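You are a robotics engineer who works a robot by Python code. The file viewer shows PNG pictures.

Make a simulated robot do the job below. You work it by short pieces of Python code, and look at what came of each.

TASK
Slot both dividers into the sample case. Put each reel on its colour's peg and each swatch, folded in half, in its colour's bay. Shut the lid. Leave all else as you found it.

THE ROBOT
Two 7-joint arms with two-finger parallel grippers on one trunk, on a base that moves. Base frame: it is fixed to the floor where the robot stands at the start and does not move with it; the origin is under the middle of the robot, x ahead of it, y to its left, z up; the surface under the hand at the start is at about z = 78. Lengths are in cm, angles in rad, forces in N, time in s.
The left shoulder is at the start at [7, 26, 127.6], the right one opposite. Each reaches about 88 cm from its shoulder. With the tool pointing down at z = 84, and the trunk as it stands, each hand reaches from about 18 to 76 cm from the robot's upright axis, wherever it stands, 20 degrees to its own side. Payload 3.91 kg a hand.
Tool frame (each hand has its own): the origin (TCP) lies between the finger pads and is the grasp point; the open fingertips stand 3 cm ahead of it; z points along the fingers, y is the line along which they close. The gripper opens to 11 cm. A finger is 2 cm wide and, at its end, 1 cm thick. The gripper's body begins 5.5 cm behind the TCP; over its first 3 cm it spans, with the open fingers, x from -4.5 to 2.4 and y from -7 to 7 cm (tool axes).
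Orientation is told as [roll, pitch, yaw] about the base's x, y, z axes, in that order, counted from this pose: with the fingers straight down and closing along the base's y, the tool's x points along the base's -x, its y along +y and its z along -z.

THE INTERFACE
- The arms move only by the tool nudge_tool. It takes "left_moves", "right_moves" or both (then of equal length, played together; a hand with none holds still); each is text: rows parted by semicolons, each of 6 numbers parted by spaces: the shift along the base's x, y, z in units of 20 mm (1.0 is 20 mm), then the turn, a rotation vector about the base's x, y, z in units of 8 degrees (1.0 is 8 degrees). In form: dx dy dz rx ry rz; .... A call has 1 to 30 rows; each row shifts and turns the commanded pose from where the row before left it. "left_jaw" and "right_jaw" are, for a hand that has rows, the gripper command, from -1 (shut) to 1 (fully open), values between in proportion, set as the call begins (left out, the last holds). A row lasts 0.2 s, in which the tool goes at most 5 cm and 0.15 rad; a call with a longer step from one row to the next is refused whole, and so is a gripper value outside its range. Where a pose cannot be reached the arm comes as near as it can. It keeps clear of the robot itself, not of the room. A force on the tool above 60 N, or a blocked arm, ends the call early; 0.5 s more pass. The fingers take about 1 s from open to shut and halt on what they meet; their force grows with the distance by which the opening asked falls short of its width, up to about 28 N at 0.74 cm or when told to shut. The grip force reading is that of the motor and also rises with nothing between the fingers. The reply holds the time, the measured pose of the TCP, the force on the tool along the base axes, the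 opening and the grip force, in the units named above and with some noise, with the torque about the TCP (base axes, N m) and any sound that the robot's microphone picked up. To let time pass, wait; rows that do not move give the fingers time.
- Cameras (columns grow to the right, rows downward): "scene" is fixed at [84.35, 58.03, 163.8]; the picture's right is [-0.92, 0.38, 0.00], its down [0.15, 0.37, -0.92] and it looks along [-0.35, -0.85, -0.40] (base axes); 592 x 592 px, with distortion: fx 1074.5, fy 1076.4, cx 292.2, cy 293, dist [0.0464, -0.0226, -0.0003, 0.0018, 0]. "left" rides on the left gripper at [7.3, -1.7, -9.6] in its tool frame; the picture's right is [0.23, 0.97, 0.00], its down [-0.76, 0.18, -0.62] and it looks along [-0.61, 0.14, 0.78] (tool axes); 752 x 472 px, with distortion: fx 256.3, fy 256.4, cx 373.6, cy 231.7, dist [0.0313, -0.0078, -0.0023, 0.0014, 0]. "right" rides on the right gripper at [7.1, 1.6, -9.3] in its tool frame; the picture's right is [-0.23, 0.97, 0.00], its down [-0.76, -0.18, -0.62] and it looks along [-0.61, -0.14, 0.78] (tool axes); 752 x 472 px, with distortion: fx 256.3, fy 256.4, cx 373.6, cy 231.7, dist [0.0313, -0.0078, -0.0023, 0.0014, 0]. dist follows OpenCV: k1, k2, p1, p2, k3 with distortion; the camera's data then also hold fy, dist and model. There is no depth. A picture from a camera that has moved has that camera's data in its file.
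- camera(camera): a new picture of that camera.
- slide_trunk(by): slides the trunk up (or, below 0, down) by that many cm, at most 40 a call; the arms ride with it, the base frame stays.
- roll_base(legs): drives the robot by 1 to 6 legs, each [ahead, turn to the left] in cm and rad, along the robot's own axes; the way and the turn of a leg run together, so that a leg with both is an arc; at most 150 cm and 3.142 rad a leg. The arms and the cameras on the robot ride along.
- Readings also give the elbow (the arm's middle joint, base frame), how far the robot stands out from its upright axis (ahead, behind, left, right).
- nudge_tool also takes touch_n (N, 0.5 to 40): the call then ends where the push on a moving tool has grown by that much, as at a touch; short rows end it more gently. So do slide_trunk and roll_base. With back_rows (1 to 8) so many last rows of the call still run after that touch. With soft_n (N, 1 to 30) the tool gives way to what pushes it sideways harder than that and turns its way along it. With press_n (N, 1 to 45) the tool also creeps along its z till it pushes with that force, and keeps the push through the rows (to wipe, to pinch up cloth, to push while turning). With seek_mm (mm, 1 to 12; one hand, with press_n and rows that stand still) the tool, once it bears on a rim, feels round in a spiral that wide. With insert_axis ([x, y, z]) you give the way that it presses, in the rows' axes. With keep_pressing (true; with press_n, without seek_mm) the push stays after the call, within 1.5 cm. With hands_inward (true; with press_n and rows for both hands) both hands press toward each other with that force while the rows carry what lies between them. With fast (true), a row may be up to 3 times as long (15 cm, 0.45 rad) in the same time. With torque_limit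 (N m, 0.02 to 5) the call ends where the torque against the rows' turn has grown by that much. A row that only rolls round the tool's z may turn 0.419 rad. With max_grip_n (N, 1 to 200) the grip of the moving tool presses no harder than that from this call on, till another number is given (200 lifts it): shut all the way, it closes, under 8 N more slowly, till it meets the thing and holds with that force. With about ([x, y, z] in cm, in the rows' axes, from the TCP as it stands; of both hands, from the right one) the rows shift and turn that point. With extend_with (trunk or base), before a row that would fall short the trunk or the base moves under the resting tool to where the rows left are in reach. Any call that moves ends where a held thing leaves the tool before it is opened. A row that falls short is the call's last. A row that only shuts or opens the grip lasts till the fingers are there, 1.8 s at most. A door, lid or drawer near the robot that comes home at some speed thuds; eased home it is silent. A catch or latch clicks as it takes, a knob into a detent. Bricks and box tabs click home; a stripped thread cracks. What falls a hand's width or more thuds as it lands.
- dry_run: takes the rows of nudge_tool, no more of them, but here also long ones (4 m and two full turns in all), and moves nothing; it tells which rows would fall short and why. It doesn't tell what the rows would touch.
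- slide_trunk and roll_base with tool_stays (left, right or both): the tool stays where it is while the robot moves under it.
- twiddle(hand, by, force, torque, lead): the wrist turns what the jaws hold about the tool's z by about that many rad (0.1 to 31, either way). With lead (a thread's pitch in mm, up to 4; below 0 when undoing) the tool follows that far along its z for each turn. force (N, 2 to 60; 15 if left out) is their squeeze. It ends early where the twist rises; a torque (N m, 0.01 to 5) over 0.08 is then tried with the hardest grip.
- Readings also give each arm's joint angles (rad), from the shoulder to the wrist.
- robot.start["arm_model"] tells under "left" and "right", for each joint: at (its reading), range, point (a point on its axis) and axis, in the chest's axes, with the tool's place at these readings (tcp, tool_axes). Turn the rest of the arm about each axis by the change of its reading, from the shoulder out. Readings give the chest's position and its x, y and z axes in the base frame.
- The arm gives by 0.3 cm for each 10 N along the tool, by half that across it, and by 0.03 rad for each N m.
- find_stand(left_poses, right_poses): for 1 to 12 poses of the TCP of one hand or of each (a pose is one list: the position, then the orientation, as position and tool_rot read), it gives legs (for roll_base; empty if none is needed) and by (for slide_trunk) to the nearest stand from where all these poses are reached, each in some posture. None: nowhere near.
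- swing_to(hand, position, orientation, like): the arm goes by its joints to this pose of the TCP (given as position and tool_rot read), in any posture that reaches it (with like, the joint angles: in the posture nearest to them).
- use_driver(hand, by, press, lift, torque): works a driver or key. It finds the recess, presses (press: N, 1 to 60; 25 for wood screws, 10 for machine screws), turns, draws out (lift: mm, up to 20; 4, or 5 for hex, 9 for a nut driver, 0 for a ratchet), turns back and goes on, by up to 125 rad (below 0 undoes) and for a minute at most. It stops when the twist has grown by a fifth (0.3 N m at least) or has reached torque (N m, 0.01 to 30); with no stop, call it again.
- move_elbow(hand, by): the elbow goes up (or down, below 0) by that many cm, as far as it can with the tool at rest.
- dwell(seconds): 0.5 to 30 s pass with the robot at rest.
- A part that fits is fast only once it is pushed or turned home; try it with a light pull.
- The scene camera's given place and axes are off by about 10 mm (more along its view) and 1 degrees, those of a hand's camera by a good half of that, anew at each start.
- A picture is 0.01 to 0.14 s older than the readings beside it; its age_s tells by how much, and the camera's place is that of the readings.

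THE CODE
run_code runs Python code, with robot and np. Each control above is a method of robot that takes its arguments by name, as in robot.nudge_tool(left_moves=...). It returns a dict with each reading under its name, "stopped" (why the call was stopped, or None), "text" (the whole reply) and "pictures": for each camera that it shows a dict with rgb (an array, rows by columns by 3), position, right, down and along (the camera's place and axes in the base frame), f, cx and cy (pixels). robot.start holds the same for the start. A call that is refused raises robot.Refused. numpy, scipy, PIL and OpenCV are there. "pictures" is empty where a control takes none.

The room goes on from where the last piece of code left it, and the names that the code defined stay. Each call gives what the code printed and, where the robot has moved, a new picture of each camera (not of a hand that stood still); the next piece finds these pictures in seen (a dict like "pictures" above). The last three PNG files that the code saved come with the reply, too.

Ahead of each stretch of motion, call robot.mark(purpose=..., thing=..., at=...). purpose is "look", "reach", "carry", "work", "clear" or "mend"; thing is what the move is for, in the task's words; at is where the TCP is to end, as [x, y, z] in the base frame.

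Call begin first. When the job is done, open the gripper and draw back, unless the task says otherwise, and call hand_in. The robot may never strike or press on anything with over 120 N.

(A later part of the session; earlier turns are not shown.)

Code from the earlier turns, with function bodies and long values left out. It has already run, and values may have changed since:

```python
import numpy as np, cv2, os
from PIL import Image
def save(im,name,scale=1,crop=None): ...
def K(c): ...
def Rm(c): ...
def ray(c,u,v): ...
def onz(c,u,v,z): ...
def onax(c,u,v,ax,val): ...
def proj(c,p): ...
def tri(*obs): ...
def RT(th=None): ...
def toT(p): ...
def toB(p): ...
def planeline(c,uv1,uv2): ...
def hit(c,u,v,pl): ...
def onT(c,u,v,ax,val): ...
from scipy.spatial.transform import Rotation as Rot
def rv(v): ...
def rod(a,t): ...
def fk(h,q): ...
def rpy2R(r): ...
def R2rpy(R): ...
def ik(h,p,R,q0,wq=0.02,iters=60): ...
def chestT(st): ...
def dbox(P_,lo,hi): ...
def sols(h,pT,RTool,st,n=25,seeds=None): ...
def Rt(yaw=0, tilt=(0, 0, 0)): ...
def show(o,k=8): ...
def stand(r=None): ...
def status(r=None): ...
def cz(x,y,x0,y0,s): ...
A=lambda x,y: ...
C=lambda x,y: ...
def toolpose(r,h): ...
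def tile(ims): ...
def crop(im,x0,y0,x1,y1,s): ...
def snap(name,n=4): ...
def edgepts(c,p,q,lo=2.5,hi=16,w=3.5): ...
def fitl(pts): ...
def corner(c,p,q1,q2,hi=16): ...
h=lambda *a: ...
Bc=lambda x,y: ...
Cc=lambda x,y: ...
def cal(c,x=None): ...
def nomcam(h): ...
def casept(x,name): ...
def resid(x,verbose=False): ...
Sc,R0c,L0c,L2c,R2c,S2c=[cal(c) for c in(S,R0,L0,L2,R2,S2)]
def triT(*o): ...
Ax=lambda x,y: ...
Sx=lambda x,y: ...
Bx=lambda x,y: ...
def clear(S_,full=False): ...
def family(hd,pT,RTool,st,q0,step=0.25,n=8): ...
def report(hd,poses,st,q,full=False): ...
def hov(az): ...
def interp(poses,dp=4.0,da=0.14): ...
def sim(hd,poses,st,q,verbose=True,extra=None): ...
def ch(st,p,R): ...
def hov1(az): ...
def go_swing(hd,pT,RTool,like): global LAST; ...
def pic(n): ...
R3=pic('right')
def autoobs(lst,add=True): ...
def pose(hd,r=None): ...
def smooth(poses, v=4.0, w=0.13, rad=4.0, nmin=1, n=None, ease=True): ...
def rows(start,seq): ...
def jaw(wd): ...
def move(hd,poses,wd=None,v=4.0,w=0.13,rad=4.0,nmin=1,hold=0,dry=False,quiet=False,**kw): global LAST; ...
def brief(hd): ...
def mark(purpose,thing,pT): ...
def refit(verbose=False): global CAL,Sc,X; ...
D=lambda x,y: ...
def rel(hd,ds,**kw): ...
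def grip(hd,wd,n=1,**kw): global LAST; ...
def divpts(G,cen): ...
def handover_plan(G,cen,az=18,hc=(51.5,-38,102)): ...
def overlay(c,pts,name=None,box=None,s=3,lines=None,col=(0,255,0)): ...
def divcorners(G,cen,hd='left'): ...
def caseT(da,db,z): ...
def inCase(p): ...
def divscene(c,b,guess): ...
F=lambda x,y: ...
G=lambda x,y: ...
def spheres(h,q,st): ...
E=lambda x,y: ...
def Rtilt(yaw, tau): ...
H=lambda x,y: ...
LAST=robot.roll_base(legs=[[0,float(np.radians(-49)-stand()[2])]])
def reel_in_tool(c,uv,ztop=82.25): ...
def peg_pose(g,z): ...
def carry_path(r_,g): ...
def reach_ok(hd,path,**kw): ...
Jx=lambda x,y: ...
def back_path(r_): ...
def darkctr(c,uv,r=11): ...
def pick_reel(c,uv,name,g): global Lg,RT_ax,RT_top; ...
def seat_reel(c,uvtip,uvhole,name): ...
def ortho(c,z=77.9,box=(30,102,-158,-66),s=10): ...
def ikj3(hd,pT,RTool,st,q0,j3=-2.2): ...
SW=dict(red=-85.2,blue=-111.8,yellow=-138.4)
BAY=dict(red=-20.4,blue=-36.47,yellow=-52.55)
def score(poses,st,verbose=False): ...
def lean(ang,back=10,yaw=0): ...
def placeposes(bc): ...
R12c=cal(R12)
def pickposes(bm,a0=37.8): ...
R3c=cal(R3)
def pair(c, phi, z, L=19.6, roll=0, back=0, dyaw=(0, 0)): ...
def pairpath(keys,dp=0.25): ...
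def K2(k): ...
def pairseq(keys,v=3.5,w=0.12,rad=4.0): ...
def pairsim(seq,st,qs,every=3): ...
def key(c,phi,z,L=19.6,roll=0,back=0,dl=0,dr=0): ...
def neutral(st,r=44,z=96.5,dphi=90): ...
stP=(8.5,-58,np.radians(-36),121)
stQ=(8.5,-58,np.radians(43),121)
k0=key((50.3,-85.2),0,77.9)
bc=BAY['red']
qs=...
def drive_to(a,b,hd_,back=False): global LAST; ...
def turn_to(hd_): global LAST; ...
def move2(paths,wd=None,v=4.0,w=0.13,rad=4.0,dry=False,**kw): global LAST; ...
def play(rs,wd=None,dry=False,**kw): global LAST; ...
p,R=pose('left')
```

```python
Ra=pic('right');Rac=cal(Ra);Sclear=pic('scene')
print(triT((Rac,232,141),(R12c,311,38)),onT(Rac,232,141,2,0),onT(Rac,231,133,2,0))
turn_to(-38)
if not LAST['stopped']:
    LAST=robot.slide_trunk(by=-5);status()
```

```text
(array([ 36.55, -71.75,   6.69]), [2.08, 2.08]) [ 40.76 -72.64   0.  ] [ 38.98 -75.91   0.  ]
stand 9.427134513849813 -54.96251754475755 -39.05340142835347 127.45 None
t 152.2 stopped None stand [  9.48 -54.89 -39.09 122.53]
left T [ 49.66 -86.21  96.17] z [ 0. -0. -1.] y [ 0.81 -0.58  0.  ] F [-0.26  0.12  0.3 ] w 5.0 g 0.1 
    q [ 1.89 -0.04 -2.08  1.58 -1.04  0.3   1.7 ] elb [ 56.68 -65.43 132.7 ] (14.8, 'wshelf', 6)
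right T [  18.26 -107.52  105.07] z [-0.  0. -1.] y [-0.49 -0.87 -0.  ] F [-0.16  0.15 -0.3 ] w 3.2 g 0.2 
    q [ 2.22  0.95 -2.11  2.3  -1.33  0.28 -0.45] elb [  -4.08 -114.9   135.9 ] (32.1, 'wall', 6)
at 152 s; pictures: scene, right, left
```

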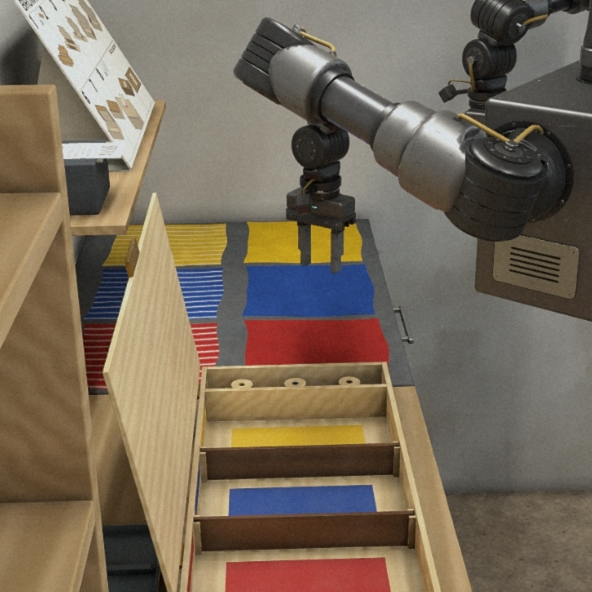

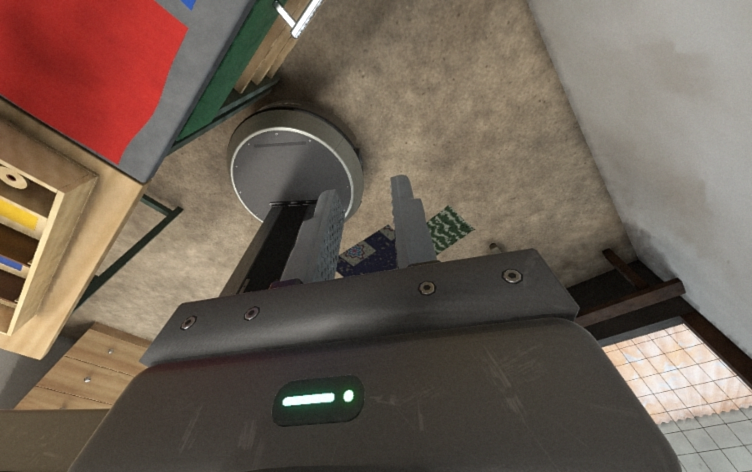

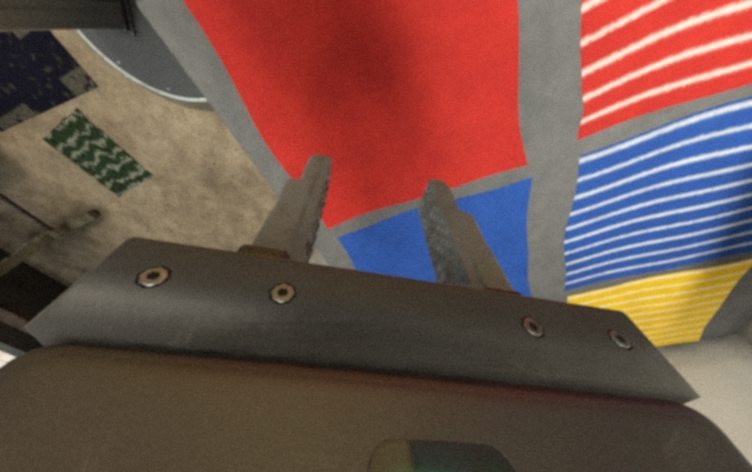

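```python
Lb=pic('left')
kp=key((50.3,-85.05),-2.6,80.5);ps=K2(kp)
mark("reach","plain red swatch",ps['left'][0]-[0,0,2.6])
move2({'left':[(ps['left'][0]+[0,0,7],ps['left'][1]),ps['left']],'right':[(np.array([32,-92,100.]),Rt(170)),(ps['right'][0]+[0,0,7],ps['right'][1]),ps['right']]},wd=5.0,v=4.2)
Lc=pic('left');Rc_=pic('right');Image.fromarray(tile([ortho(Lc,box=(34,68,-102,-68),s=18),ortho(Rc_,box=(34,68,-102,-68),s=18)])).save('a.png')
```

```text
left t 155.3 stop None T [ 60.11 -85.53  83.45] z [0.002, 0.004, -1.0] y [-0.04, -0.999, -0.004] F [-0.09 -0.04  0.5 ] M [ 0.01  0.   -0.01] w 5.0 g 0.1 
   q [ 1.59  0.01 -2.18  1.18 -1.    0.23  0.3 ] elb [ 59.37 -64.63 121.5 ] zc 122.59 {} ["left joints allow a turn about the tool's z of: [3.491, -2.967]", "right joints allow a turn about the tool's z of: [3.491, -2.618]", 'stops so far: 1']
right t 155.3 stop None T [ 40.55 -84.57  83.41] z [-0.003, -0.002, -1.0] y [-0.051, -0.999, 0.002] F [0.25 0.2  0.1 ] M [-0.02  0.02  0.02] w 5.0 g 0.0 
   q [ 1.61 -0.   -2.12  1.78 -1.03 -0.07 -0.45] elb [  29.67 -101.24  122.3 ] zc 122.59 {} ["left joints allow a turn about the tool's z of: [3.491, -2.967]", "right joints allow a turn about the tool's z of: [3.491, -2.618]", 'stops so far: 1']
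at 155 s; pictures: scene, right, left, a.png
```

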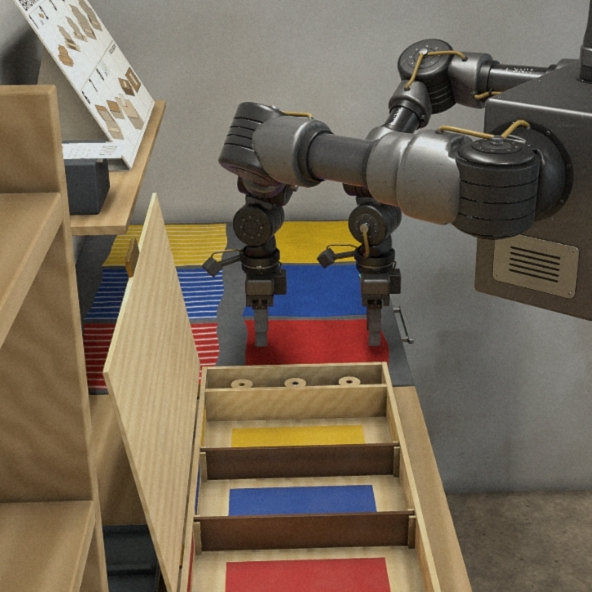

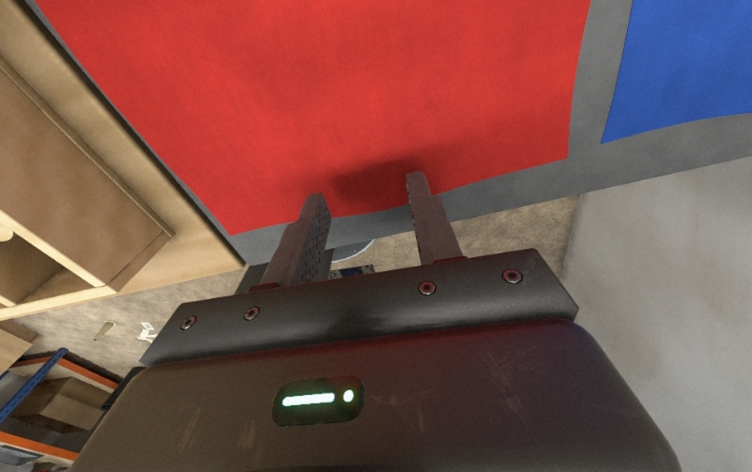

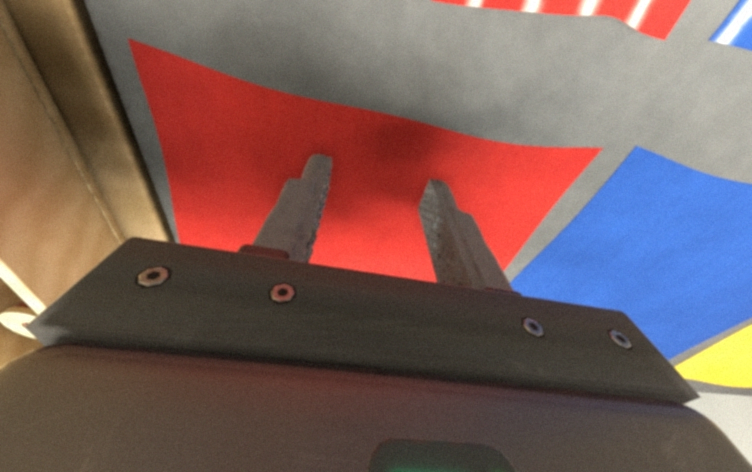

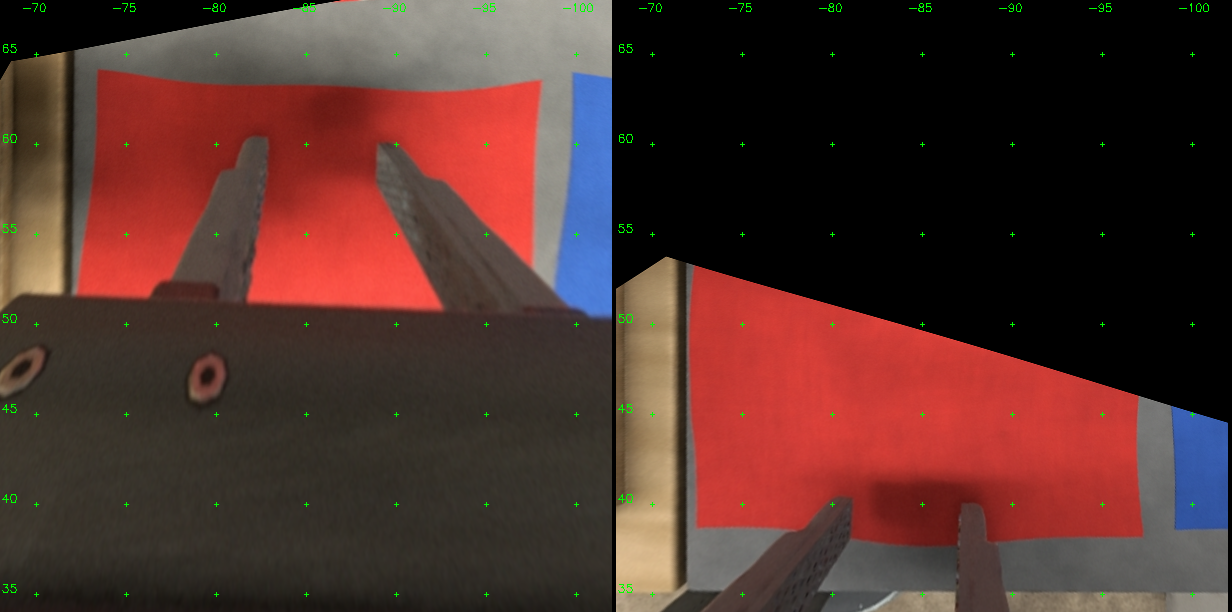

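```python
def both(ds,n=1): 
    return {hd:[' '.join('%.4f'%x for x in np.r_[toB(np.array(d,float))/2/n,0,0,0])]*n for hd,d in ds.items()}
def still(n): return {hd:['0 0 0 0 0 0']*n for hd in('left','right')}
def brief(hd):
    r=LAST;p,R=pose(hd)
    extra=[l for l in r['text'].split('\n') if not l.startswith(('t:','left_','right_','trunk tr','robot x','stands out','chest ','left joints','right joints','stops so far: 1'))]
    print(hd,'t',r['t'],'T',p,'z',R[:,2],'F',toT(r[hd+'_ft_force']),'w',r[hd+'_grip_width'],'g',r[hd+'_grasp_force'],'q',np.array(r[hd+'_joint angles']),'elb',toT(r[hd+'_elbow']),clear(spheres(hd,r[hd+'_joint angles'],stand())),r['stopped'] or '',extra if hd=='left' else '')
mark("work","plain red swatch",ps['left'][0]-[0,0,2.7])
rs=both({'left':(0,0,-2.3),'right':(0,-0.15,-2.25)},2);s_=still(5)
play({hd:rs[hd] for hd in rs})
play(still(5),press_n=5)
```

```text
left t 156.1 T [ 60.14 -85.58  81.19] z [ 0.  0. -1.] F [-0.36  0.4   0.7 ] w 5.0 g 0.0 q [ 1.54 -0.   -2.2   1.13 -0.98  0.22  0.29] elb [ 58.98 -64.99 119.7 ] (8.5, 'table', 16)  []
right t 156.1 T [ 40.6  -84.73  81.24] z [-0. -0. -1.] F [-0.06 -0.13  0.  ] w 5.0 g 0.0 q [ 1.56 -0.01 -2.14  1.74 -1.01 -0.1  -0.48] elb [  29.69 -101.02  120.6 ] (8.5, 'table', 15)  
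left t 157.3 T [ 60.16 -85.58  81.09] z [ 0. -0. -1.] F [-0.47  0.68  5.9 ] w 5.0 g 0.0 q [ 1.54 -0.   -2.2   1.13 -0.98  0.22  0.28] elb [ 58.98 -64.99 119.6 ] (8.3, 'table', 17)  []
right t 157.3 T [ 40.58 -84.74  81.1 ] z [ 0. -0. -1.] F [ 1.62 -0.89  5.5 ] w 4.98 g 0.0 q [ 1.56 -0.01 -2.14  1.74 -1.01 -0.1  -0.48] elb [  29.63 -101.15  120.4 ] (8.4, 'table', 16)
at 157 s; pictures: scene, right, left
```

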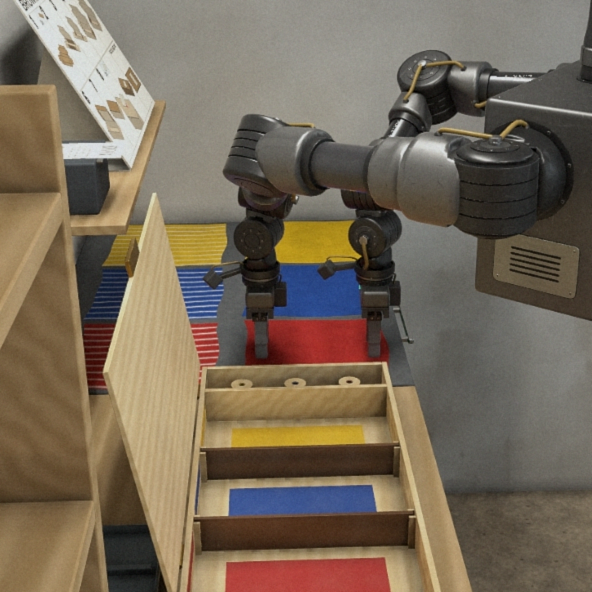

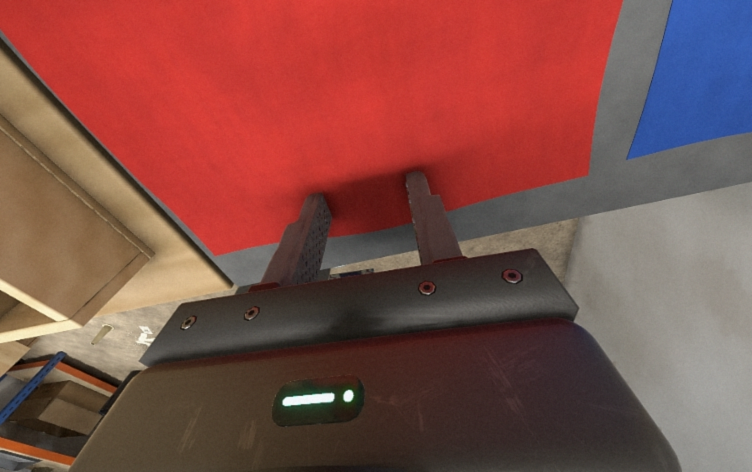

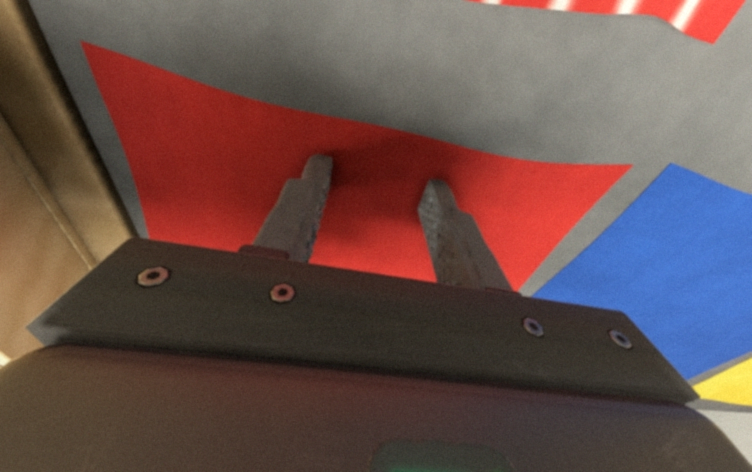

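```python
play(still(6),wd=0,press_n=5)
def views(tag=''):
    global Lv,Rv,Sv
    Lv=pic('left');Rv=pic('right');Sv=pic('scene')
views();Image.fromarray(np.vstack([crop(Lv['rgb'],100,0,660,290,2),crop(Rv['rgb'],100,0,660,290,2)])).save('a.png');save(Sv['rgb'],'b.png',6,(220,280,420,390))
```

```text
left t 163.5 T [ 60.1  -85.52  81.09] z [-0. -0. -1.] F [ 0.05 -0.41  5.2 ] w 0.2 g 8.0 q [ 1.54  0.   -2.2   1.13 -0.98  0.22  0.28] elb [ 59.03 -64.86 119.6 ] (8.4, 'table', 15)  []
right t 163.5 T [ 40.55 -84.67  81.1 ] z [ 0.  0. -1.] F [0.27 1.28 5.  ] w 0.18 g 28.0 q [ 1.56 -0.01 -2.14  1.74 -1.01 -0.1  -0.49] elb [  29.63 -101.15  120.4 ] (8.4, 'table', 17)
at 164 s; pictures: scene, right, left, a.png, b.png
```

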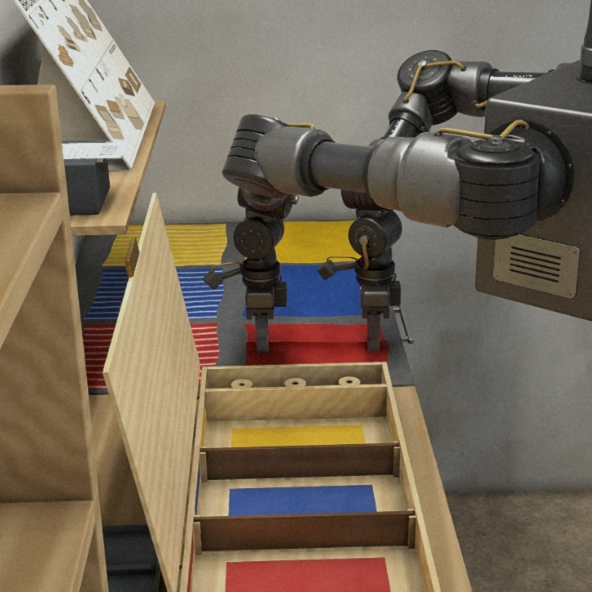

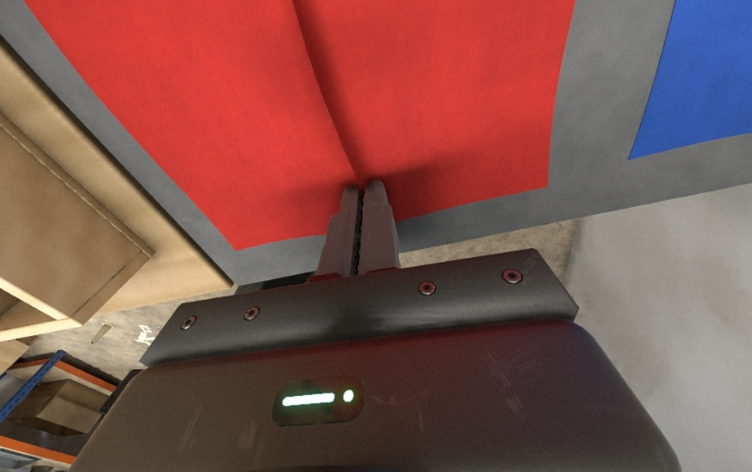

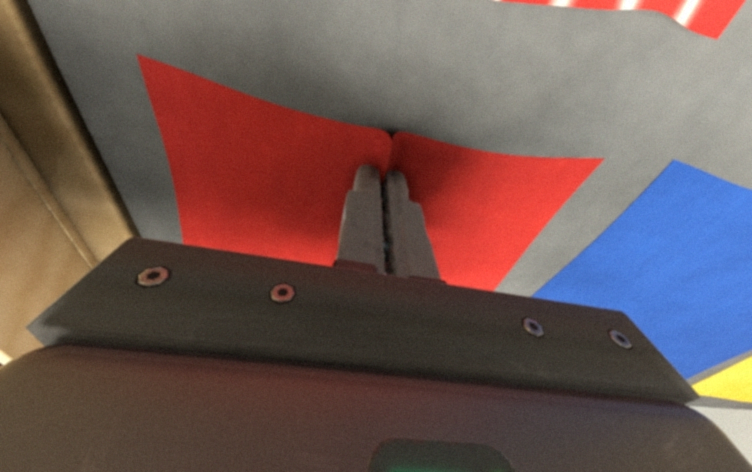

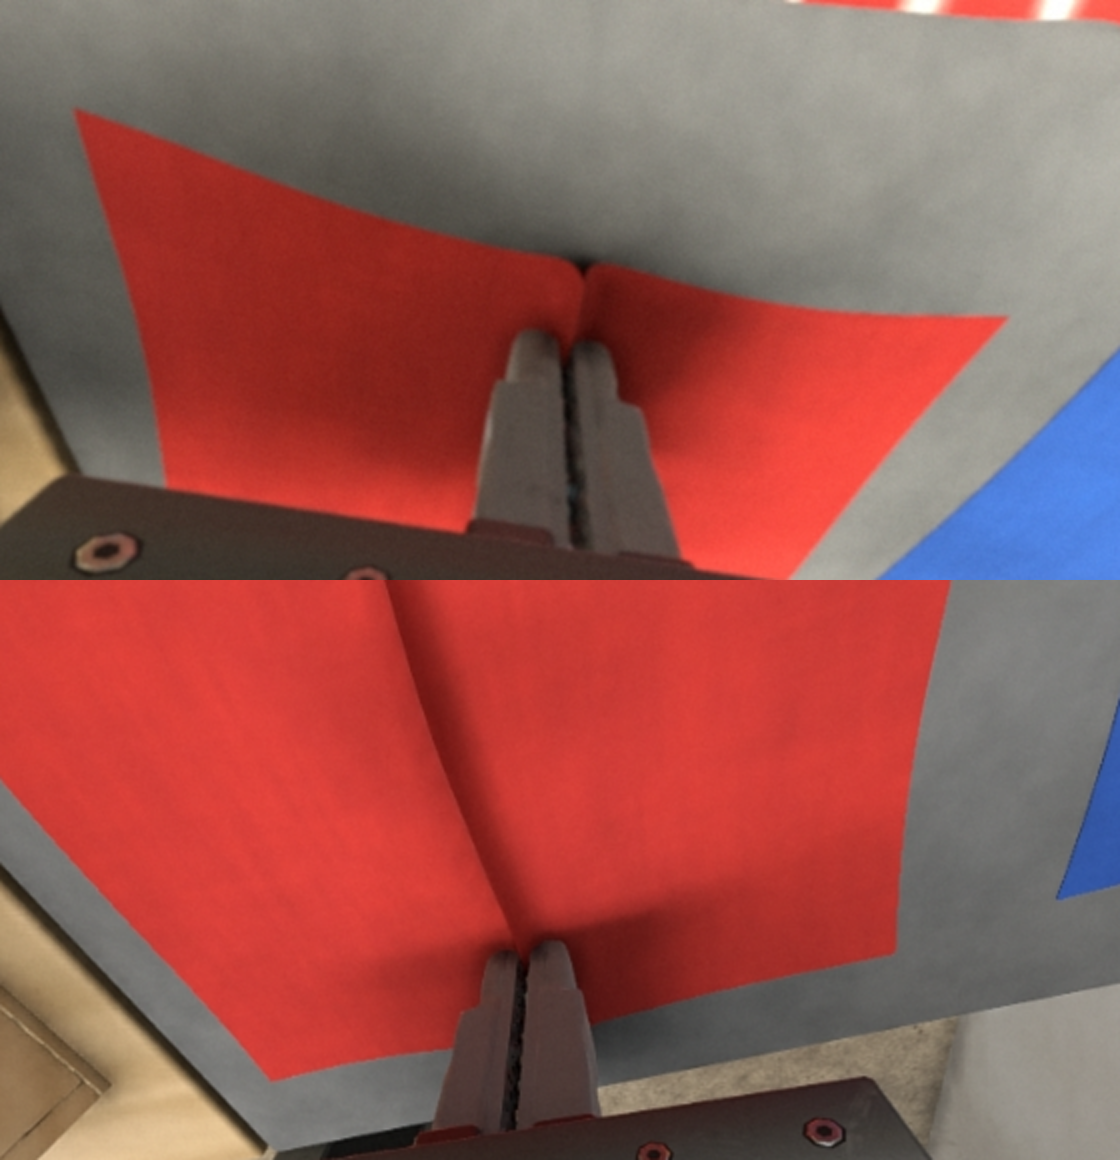

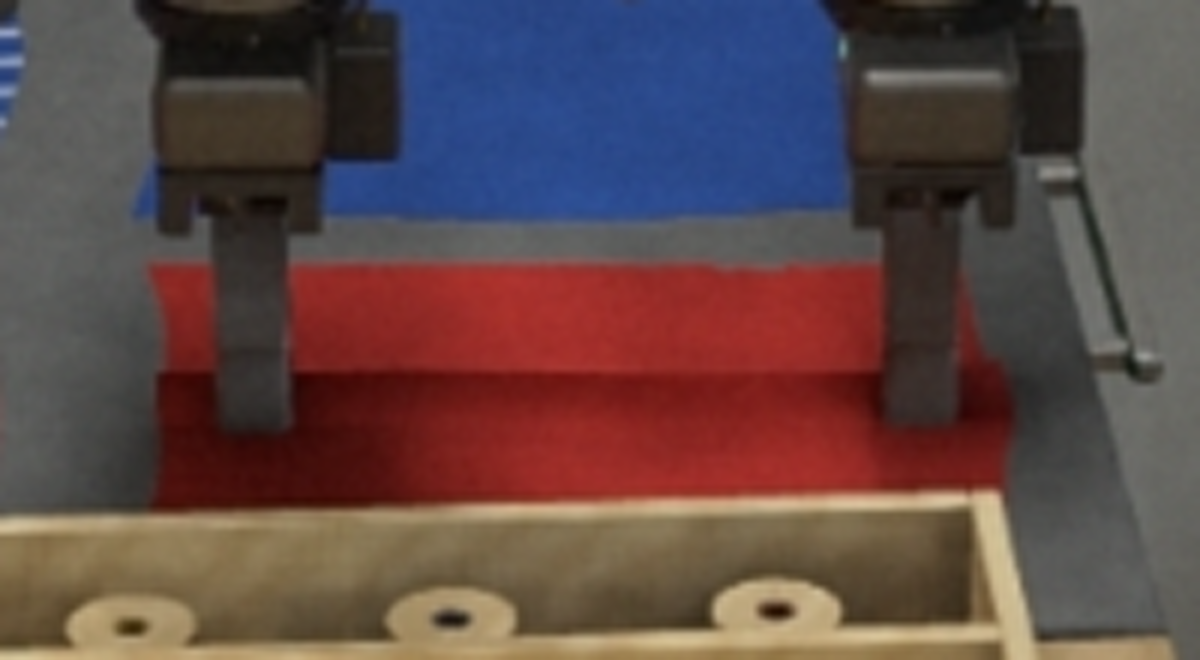

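```python
def curkey():
    (pl,Rl),(pr_,Rr)=pose('left'),pose('right');tl=pl+3*Rl[:,2];tr=pr_+3*Rr[:,2];c=(tl+tr)/2;d=tl-tr
    return c,np.degrees(np.arctan2(d[1],d[0])),np.linalg.norm(d)
def pairmove(keys,v=3.5,w=0.12,rad=4.0,wd=None,dry=False,**kw):
    # rows are taken between ideal poses; the small start error is blended out over the move
    seq=pairseq(keys,v,w,rad);rs={};n=len(seq)
    for hd in('left','right'):
        p0,R0_=pose(hd);pi,Ri=K2(np.array(keys[0],float))[hd];ep=p0-pi;er=Rot.from_matrix(R0_@Ri.T).as_rotvec();out=[]
        for i,k in enumerate(seq):
            f=1-(i+1)/n;p,R=K2(k)[hd];out.append((p+ep*f,rv(er*f)@R))
        rs[hd]=rows((p0,R0_),out)
    return play(rs,wd,dry,**kw)
c,phi,L=curkey();print(c,phi,L)
k0=key(c[:2],phi,c[2],L);k1=key(c[:2],phi,92.5,L)
mark("carry","plain red swatch",K2(k1)['left'][0])
pairmove([k0,k1],v=2.0,wd=0,max_grip_n=200)
views();Image.fromarray(np.vstack([crop(Lv['rgb'],100,0,660,290,2),crop(Rv['rgb'],100,0,660,290,2)])).save('a.png');save(Sv['rgb'],'b.png',6,(220,220,420,390))
```

```text
[ 50.33 -85.1   78.1 ] -2.51390599053571 19.56389071285376
left t 165.8 T [ 60.15 -85.52  95.36] z [-0.  0. -1.] F [-0.28 -0.11  0.4 ] w 0.2 g 8.5 q [ 1.79  0.07 -2.06  1.33 -1.16  0.33  0.34] elb [ 60.31 -62.57 129.5 ] (8.5, 'wshelf', 18)  []
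right t 165.8 T [ 40.53 -84.74  95.26] z [ 0. -0. -1.] F [ 0.35 -0.08 -0.4 ] w 0.18 g 27.5 q [ 1.84  0.05 -1.96  1.94 -1.13  0.12 -0.35] elb [  27.64 -102.11  131.5 ] (20.4, 'case', 15)
at 166 s; pictures: scene, right, left, a.png, b.png
```

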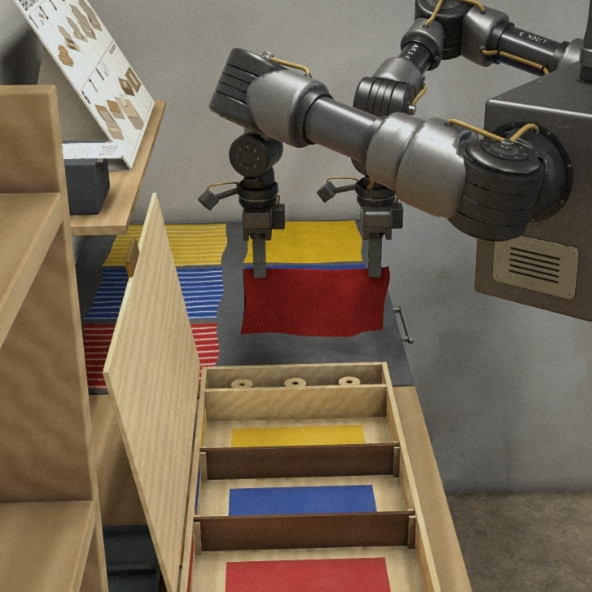

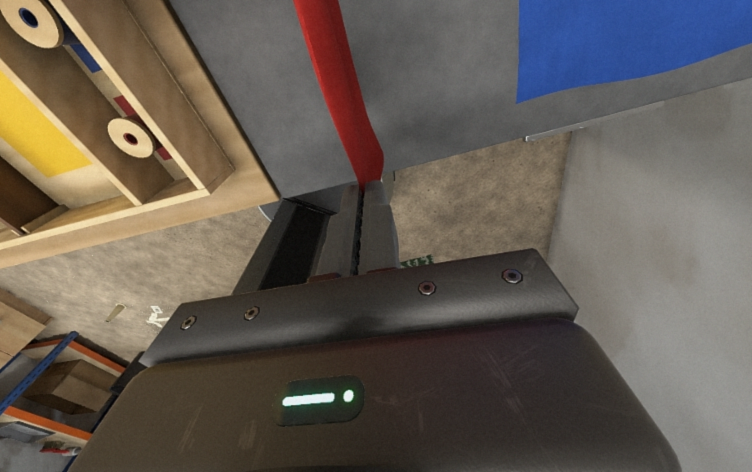

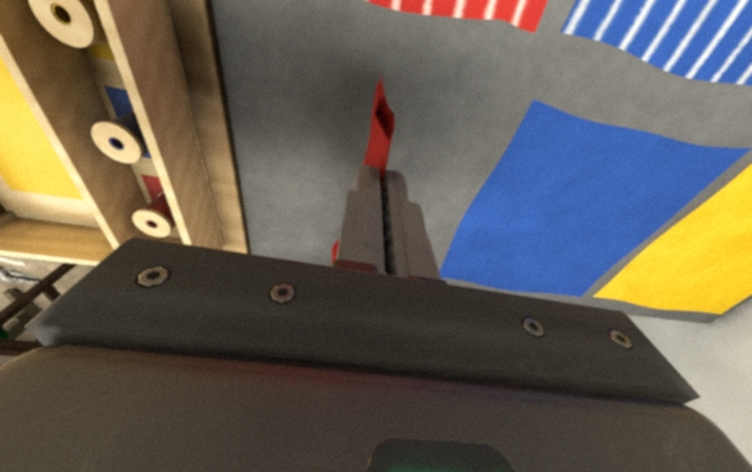

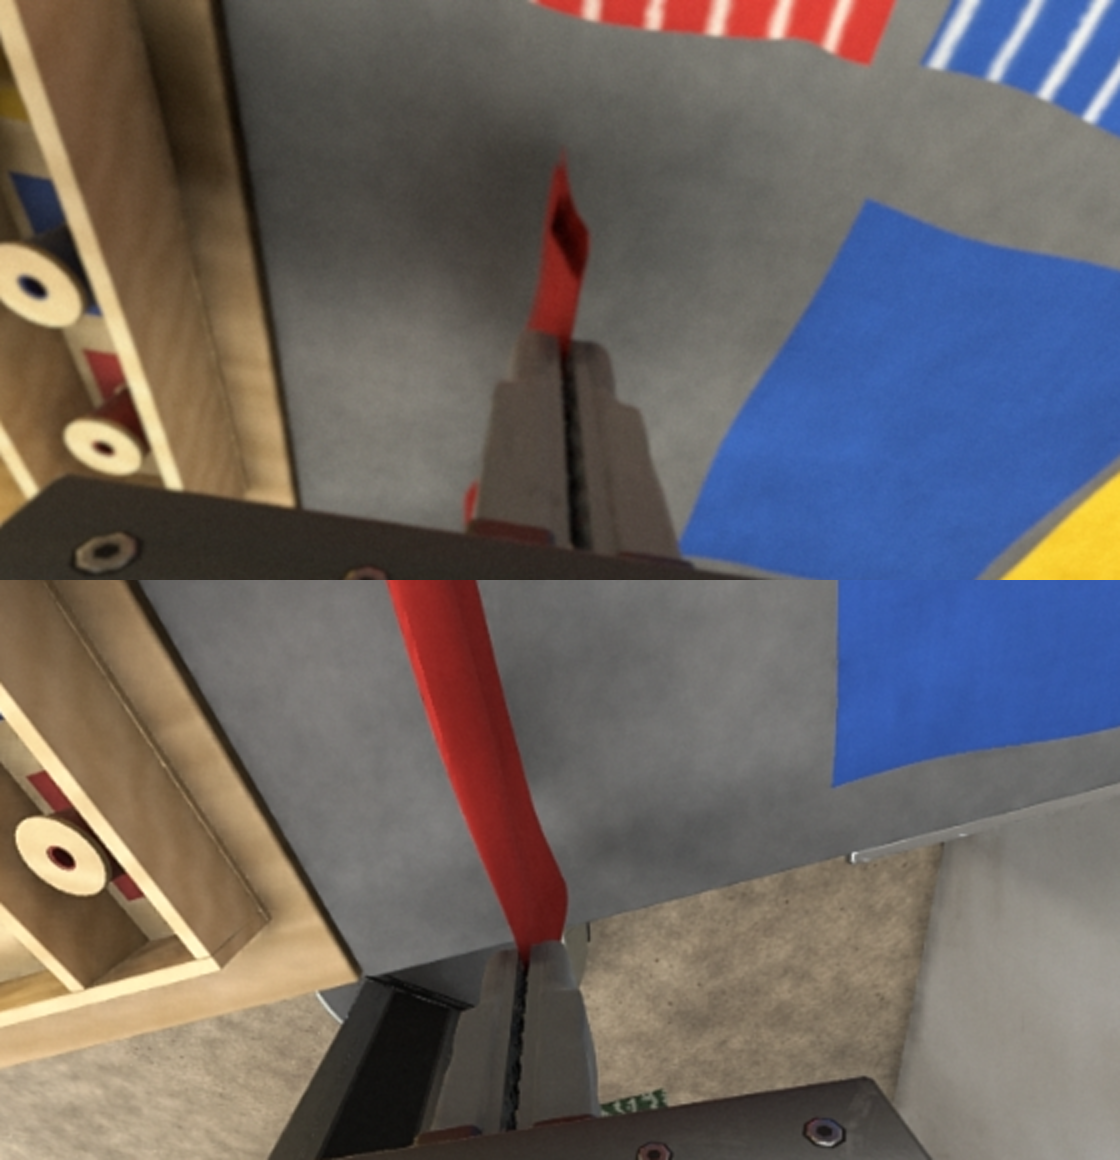

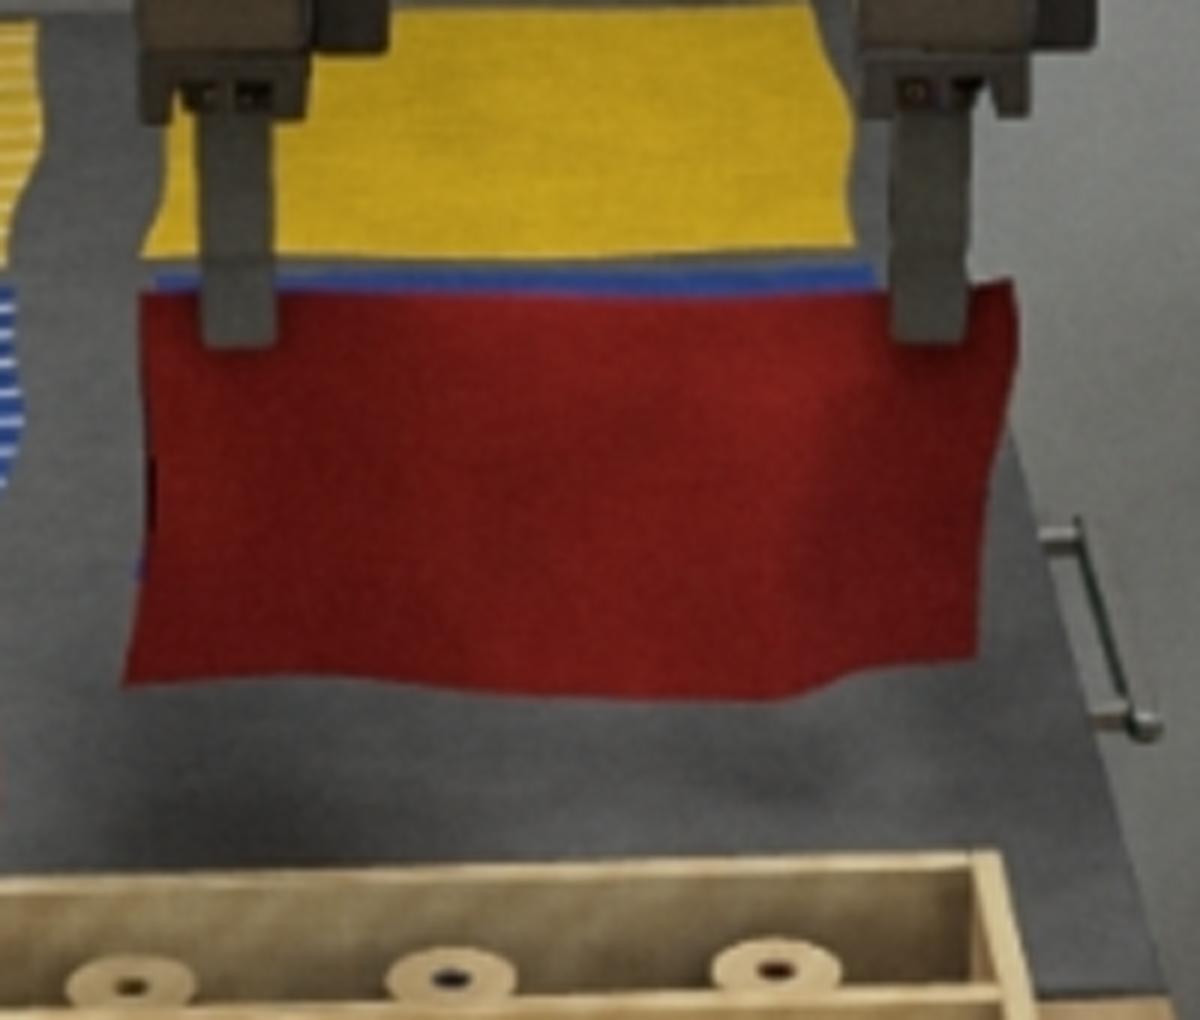

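```python
V=lambda x,y:cz(x,y,220,220,6)
for p in [(140,293),(1012,281),(123,688),(977,658),(600,700),(240,349),(930,343)]: print(onT(Sc,*V(*p),1,-85.1))
kn=neutral(stand(),z=97.5);kn[4]=L
mark("carry","plain red swatch",(45,-24,83))
pairmove([k1,kn])
turn_to(37)
c,phi,L_=curkey();kn=key(c[:2],phi,c[2],L)
bc=BAY['red'];TW=dict(back=10,dl=-8,dr=-10)
k2=key((55.3,bc+6.3),179.8,96.5,L,roll=5,**TW)
pairmove([kn,k2])
views();Image.fromarray(np.vstack([crop(Lv['rgb'],100,0,660,290,2),crop(Rv['rgb'],100,0,660,290,2)])).save('a.png')
```

```text
[ 62.89 -85.1   93.68]
[ 38.03 -85.1   93.31]
[ 63.81 -85.1   81.24]
[ 38.82 -85.1   81.42]
[ 49.87 -85.1   80.4 ]
[ 60.09 -85.1   91.87]
[ 40.35 -85.1   91.46]
left t 168.7 T [ 49.82 -75.07 100.48] z [-0. -0. -1.] F [-1.02 -0.7   0.6 ] w 0.2 g 7.7 q [ 1.94  0.24 -1.91  2.05 -1.19  0.2   1.79] elb [ 62.73 -56.52 134.8 ] (8.8, 'wshelf', 6)  []
right t 168.7 T [ 37.48 -90.22 100.46] z [ 0. -0. -1.] F [ 0.53  0.3  -0.5 ] w 0.18 g 28.4 q [ 1.99  0.22 -1.99  2.06 -1.1   0.22 -1.34] elb [  22.05 -105.71  136.7 ] (27.8, 'table', 15)  
stand 9.530082494647507 -54.923765599649236 37.56928319821633 122.44 None
left t 175.5 T [ 45.   -14.3   99.46] z [ 0.17  0.08 -0.98] F [ 1.43 -0.1   0.7 ] w 0.2 g 7.9 q [ 1.87  0.27 -1.92  1.85 -1.2   0.02  2.32] elb [ 23.06  -2.22 132.5 ] (20.1, 'case', 15)  []
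right t 175.5 T [ 64.57 -14.39  99.47] z [ 0.17  0.09 -0.98] F [-1.44 -0.43  0.1 ] w 0.18 g 27.9 q [ 1.84 -0.28 -2.41  0.8  -0.97  0.61 -2.64] elb [ 51.06 -39.98 129.8 ] (6.3, 'lid', 16)
at 176 s; pictures: scene, right, left, a.png
```

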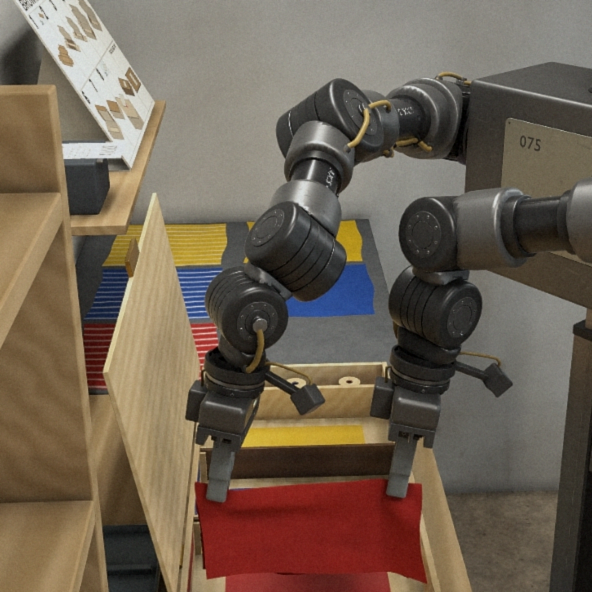

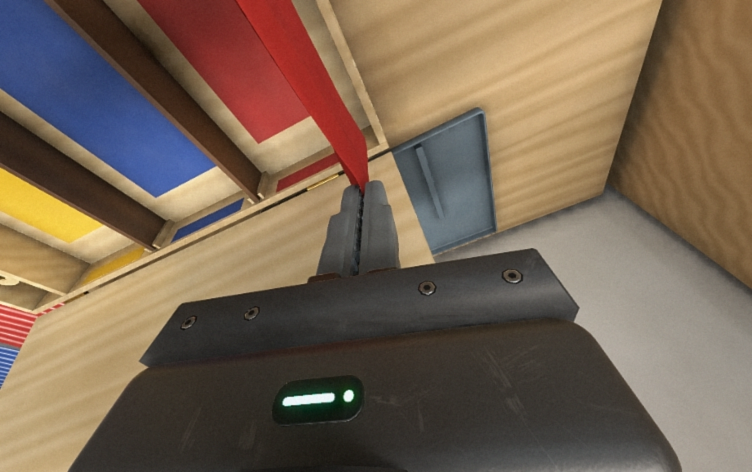

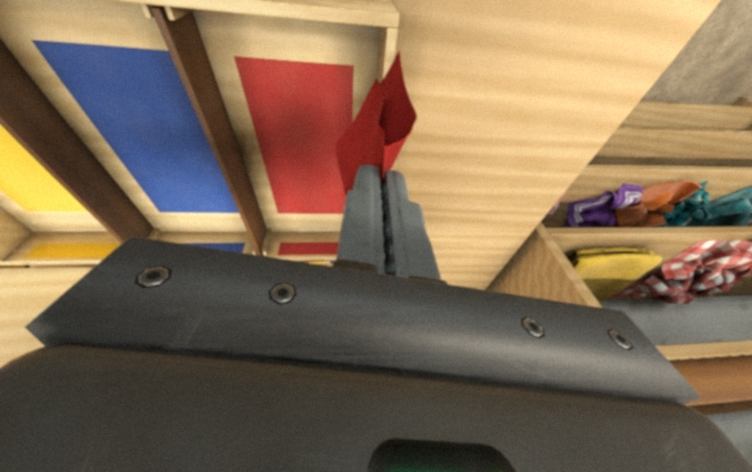

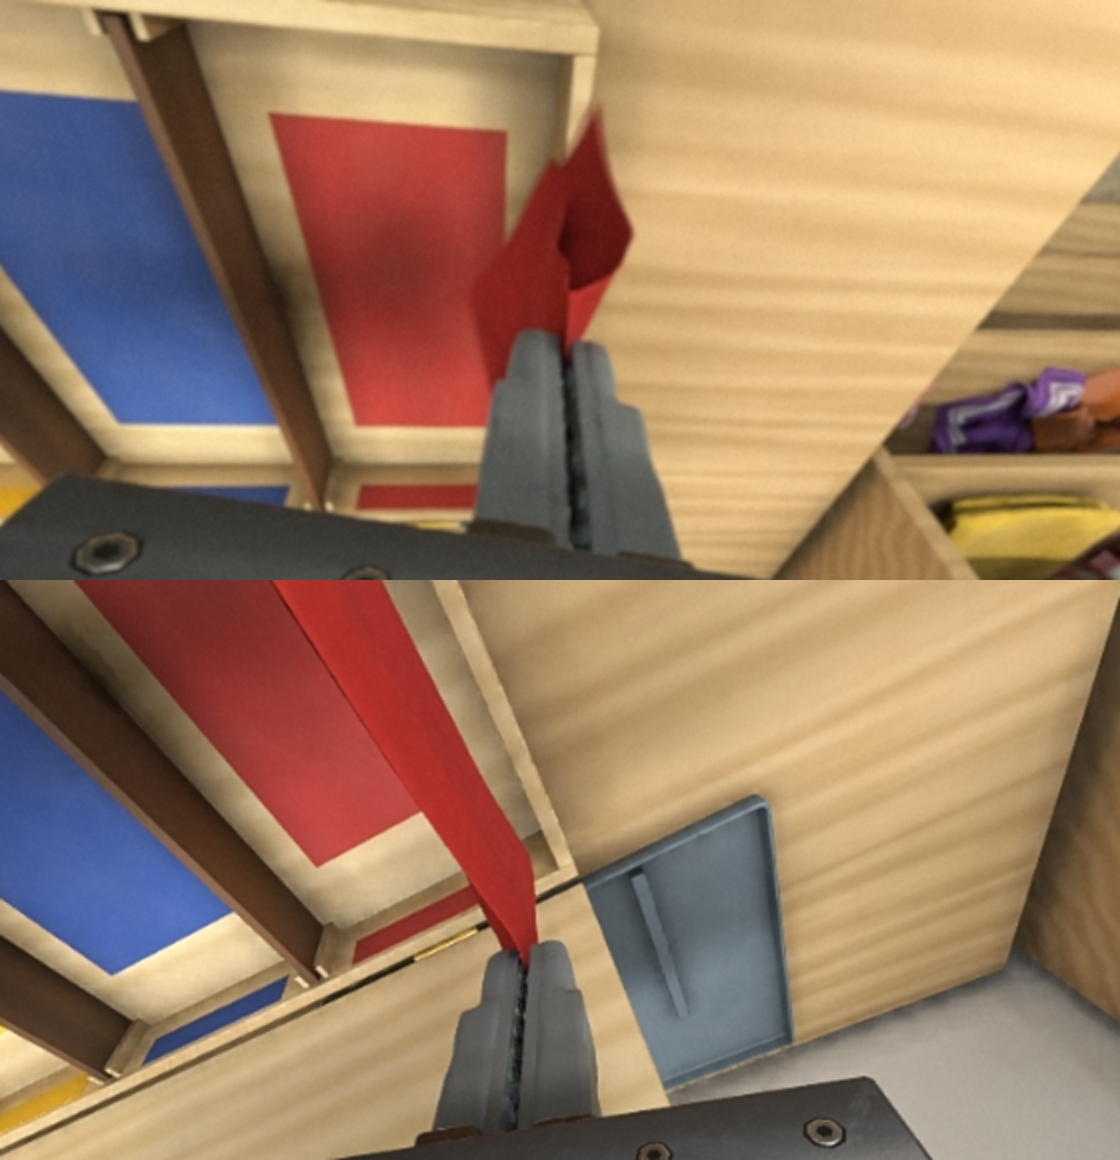

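```python
save(Sv['rgb'],'a.png',5,(180,450,450,592))
print(triT((cal(Lv),399,51),(Sc,426,582)))
for z in(85.5,):print(onT(cal(Lv),399,51,2,z),onT(cal(Lv),378,80,2,z))
for p in [(207,578),(426,582),(195,482),(422,484),(300,574)]:print(onT(Sc,*p,1,-13.5))
```

```text
(array([ 42.17, -11.79,  85.81]), [0.04, 0.04])
[ 42.28 -11.74  85.5 ] [ 44.18 -13.09  85.5 ]
[ 66.52 -13.5   85.96]
[ 41.83 -13.5   84.4 ]
[ 67.2  -13.5   98.69]
[ 42.69 -13.5   97.53]
[ 56.08 -13.5   86.07]
at 176 s; pictures: a.png
```

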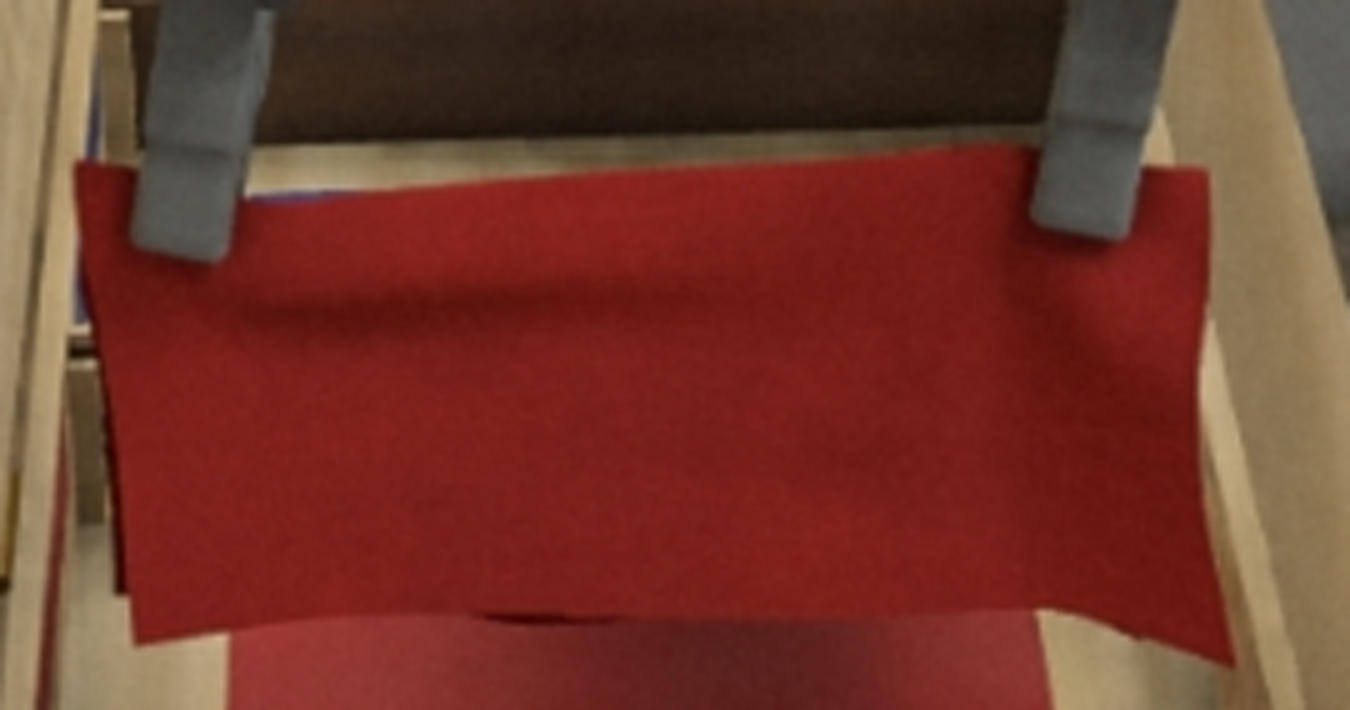

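```python
TW2=dict(back=3,dl=0,dr=-4)
def laykeys(bc,L,dz=0,a=55.3):
    return [key((a,bc+4.2),179.8,92.5+dz,L,roll=7,**TW2),key((a,bc+3.0),179.8,89.5+dz,L,roll=14,**TW2),key((a,bc-0.9),179.8,85.3+dz,L,roll=24,**TW2),key((a,bc-3.3),179.8,81.8+dz,L,roll=22,**TW2),key((a,bc-4.1),179.8,79.9+dz,L,roll=16,**TW2)]
lk=laykeys(bc,L)
qs=pairsim(pairseq([k2]+lk,v=1.6,rad=2),stand(),{hd:LAST[hd+'_joint angles'] for hd in('left','right')})
pairmove([k2]+lk[:3],v=1.6,rad=2)
views();Image.fromarray(np.vstack([crop(Lv['rgb'],100,0,660,290,2),crop(Rv['rgb'],100,0,660,290,2)])).save('a.png')
```

```text
0 [ 55.3  -14.47 179.8   95.8 ]  ok [ 1.86  0.25 -1.93  1.83 -1.21  0.02  2.36] ok [ 1.83 -0.26 -2.4   0.82 -0.95  0.6  -2.65] 4.3
3 [ 55.3  -16.48 179.8   91.77]  ok [ 1.79  0.11 -1.97  1.74 -1.26  0.02  2.51] ok [ 1.79 -0.11 -2.32  0.99 -0.85  0.49 -2.71] 4.6
6 [ 55.3  -18.78 179.8   88.01]  ok [ 1.73 -0.05 -2.04  1.72 -1.33 -0.1   2.66] ok [ 1.74  0.08 -2.24  1.27 -0.7   0.19 -2.67] 4.6
9 [ 55.3  -21.73 179.8   84.62]  ok [ 1.66 -0.21 -2.1   1.66 -1.38 -0.16  2.77] ok [ 1.69  0.22 -2.25  1.43 -0.57  0.   -2.69] 4.6
12 [ 55.3  -24.2  179.8   80.62]  ok [ 1.58 -0.21 -2.12  1.6  -1.3  -0.19  2.74] ok [ 1.64  0.2  -2.29  1.4  -0.6   0.02 -2.71] 4.6
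13 [ 55.3 -24.5 179.8  79.9]  ok [ 1.56 -0.19 -2.11  1.6  -1.27 -0.19  2.71] ok [ 1.63  0.17 -2.3   1.36 -0.62  0.05 -2.7 ] 4.6
{('right', 'lid'): (2.0, 16, 13), ('left', 'case'): (2.7, 15, 13), ('right', 'case'): (2.7, 15, 13), ('right', 'wshelf'): (7.2, 6, 10)} arm-arm 4.3
left t 179.0 T [ 45.37 -22.45  88.06] z [ 0.06  0.41 -0.91] F [ 0.42 -0.27  0.5 ] w 0.2 g 8.2 q [ 1.7  -0.22 -2.13  1.68 -1.35 -0.13  2.79] elb [ 34.49 -16.4  125.5 ] (7.1, 'case', 15)  []
right t 179.0 T [ 64.87 -22.55  87.98] z [ 0.06  0.4  -0.91] F [ 0.02  0.22 -0.1 ] w 0.18 g 27.8 q [ 1.7   0.21 -2.25  1.44 -0.56  0.01 -2.68] elb [ 63.92 -52.87 125.3 ] (3.0, 'lid', 16)
at 179 s; pictures: scene, right, left, a.png
```

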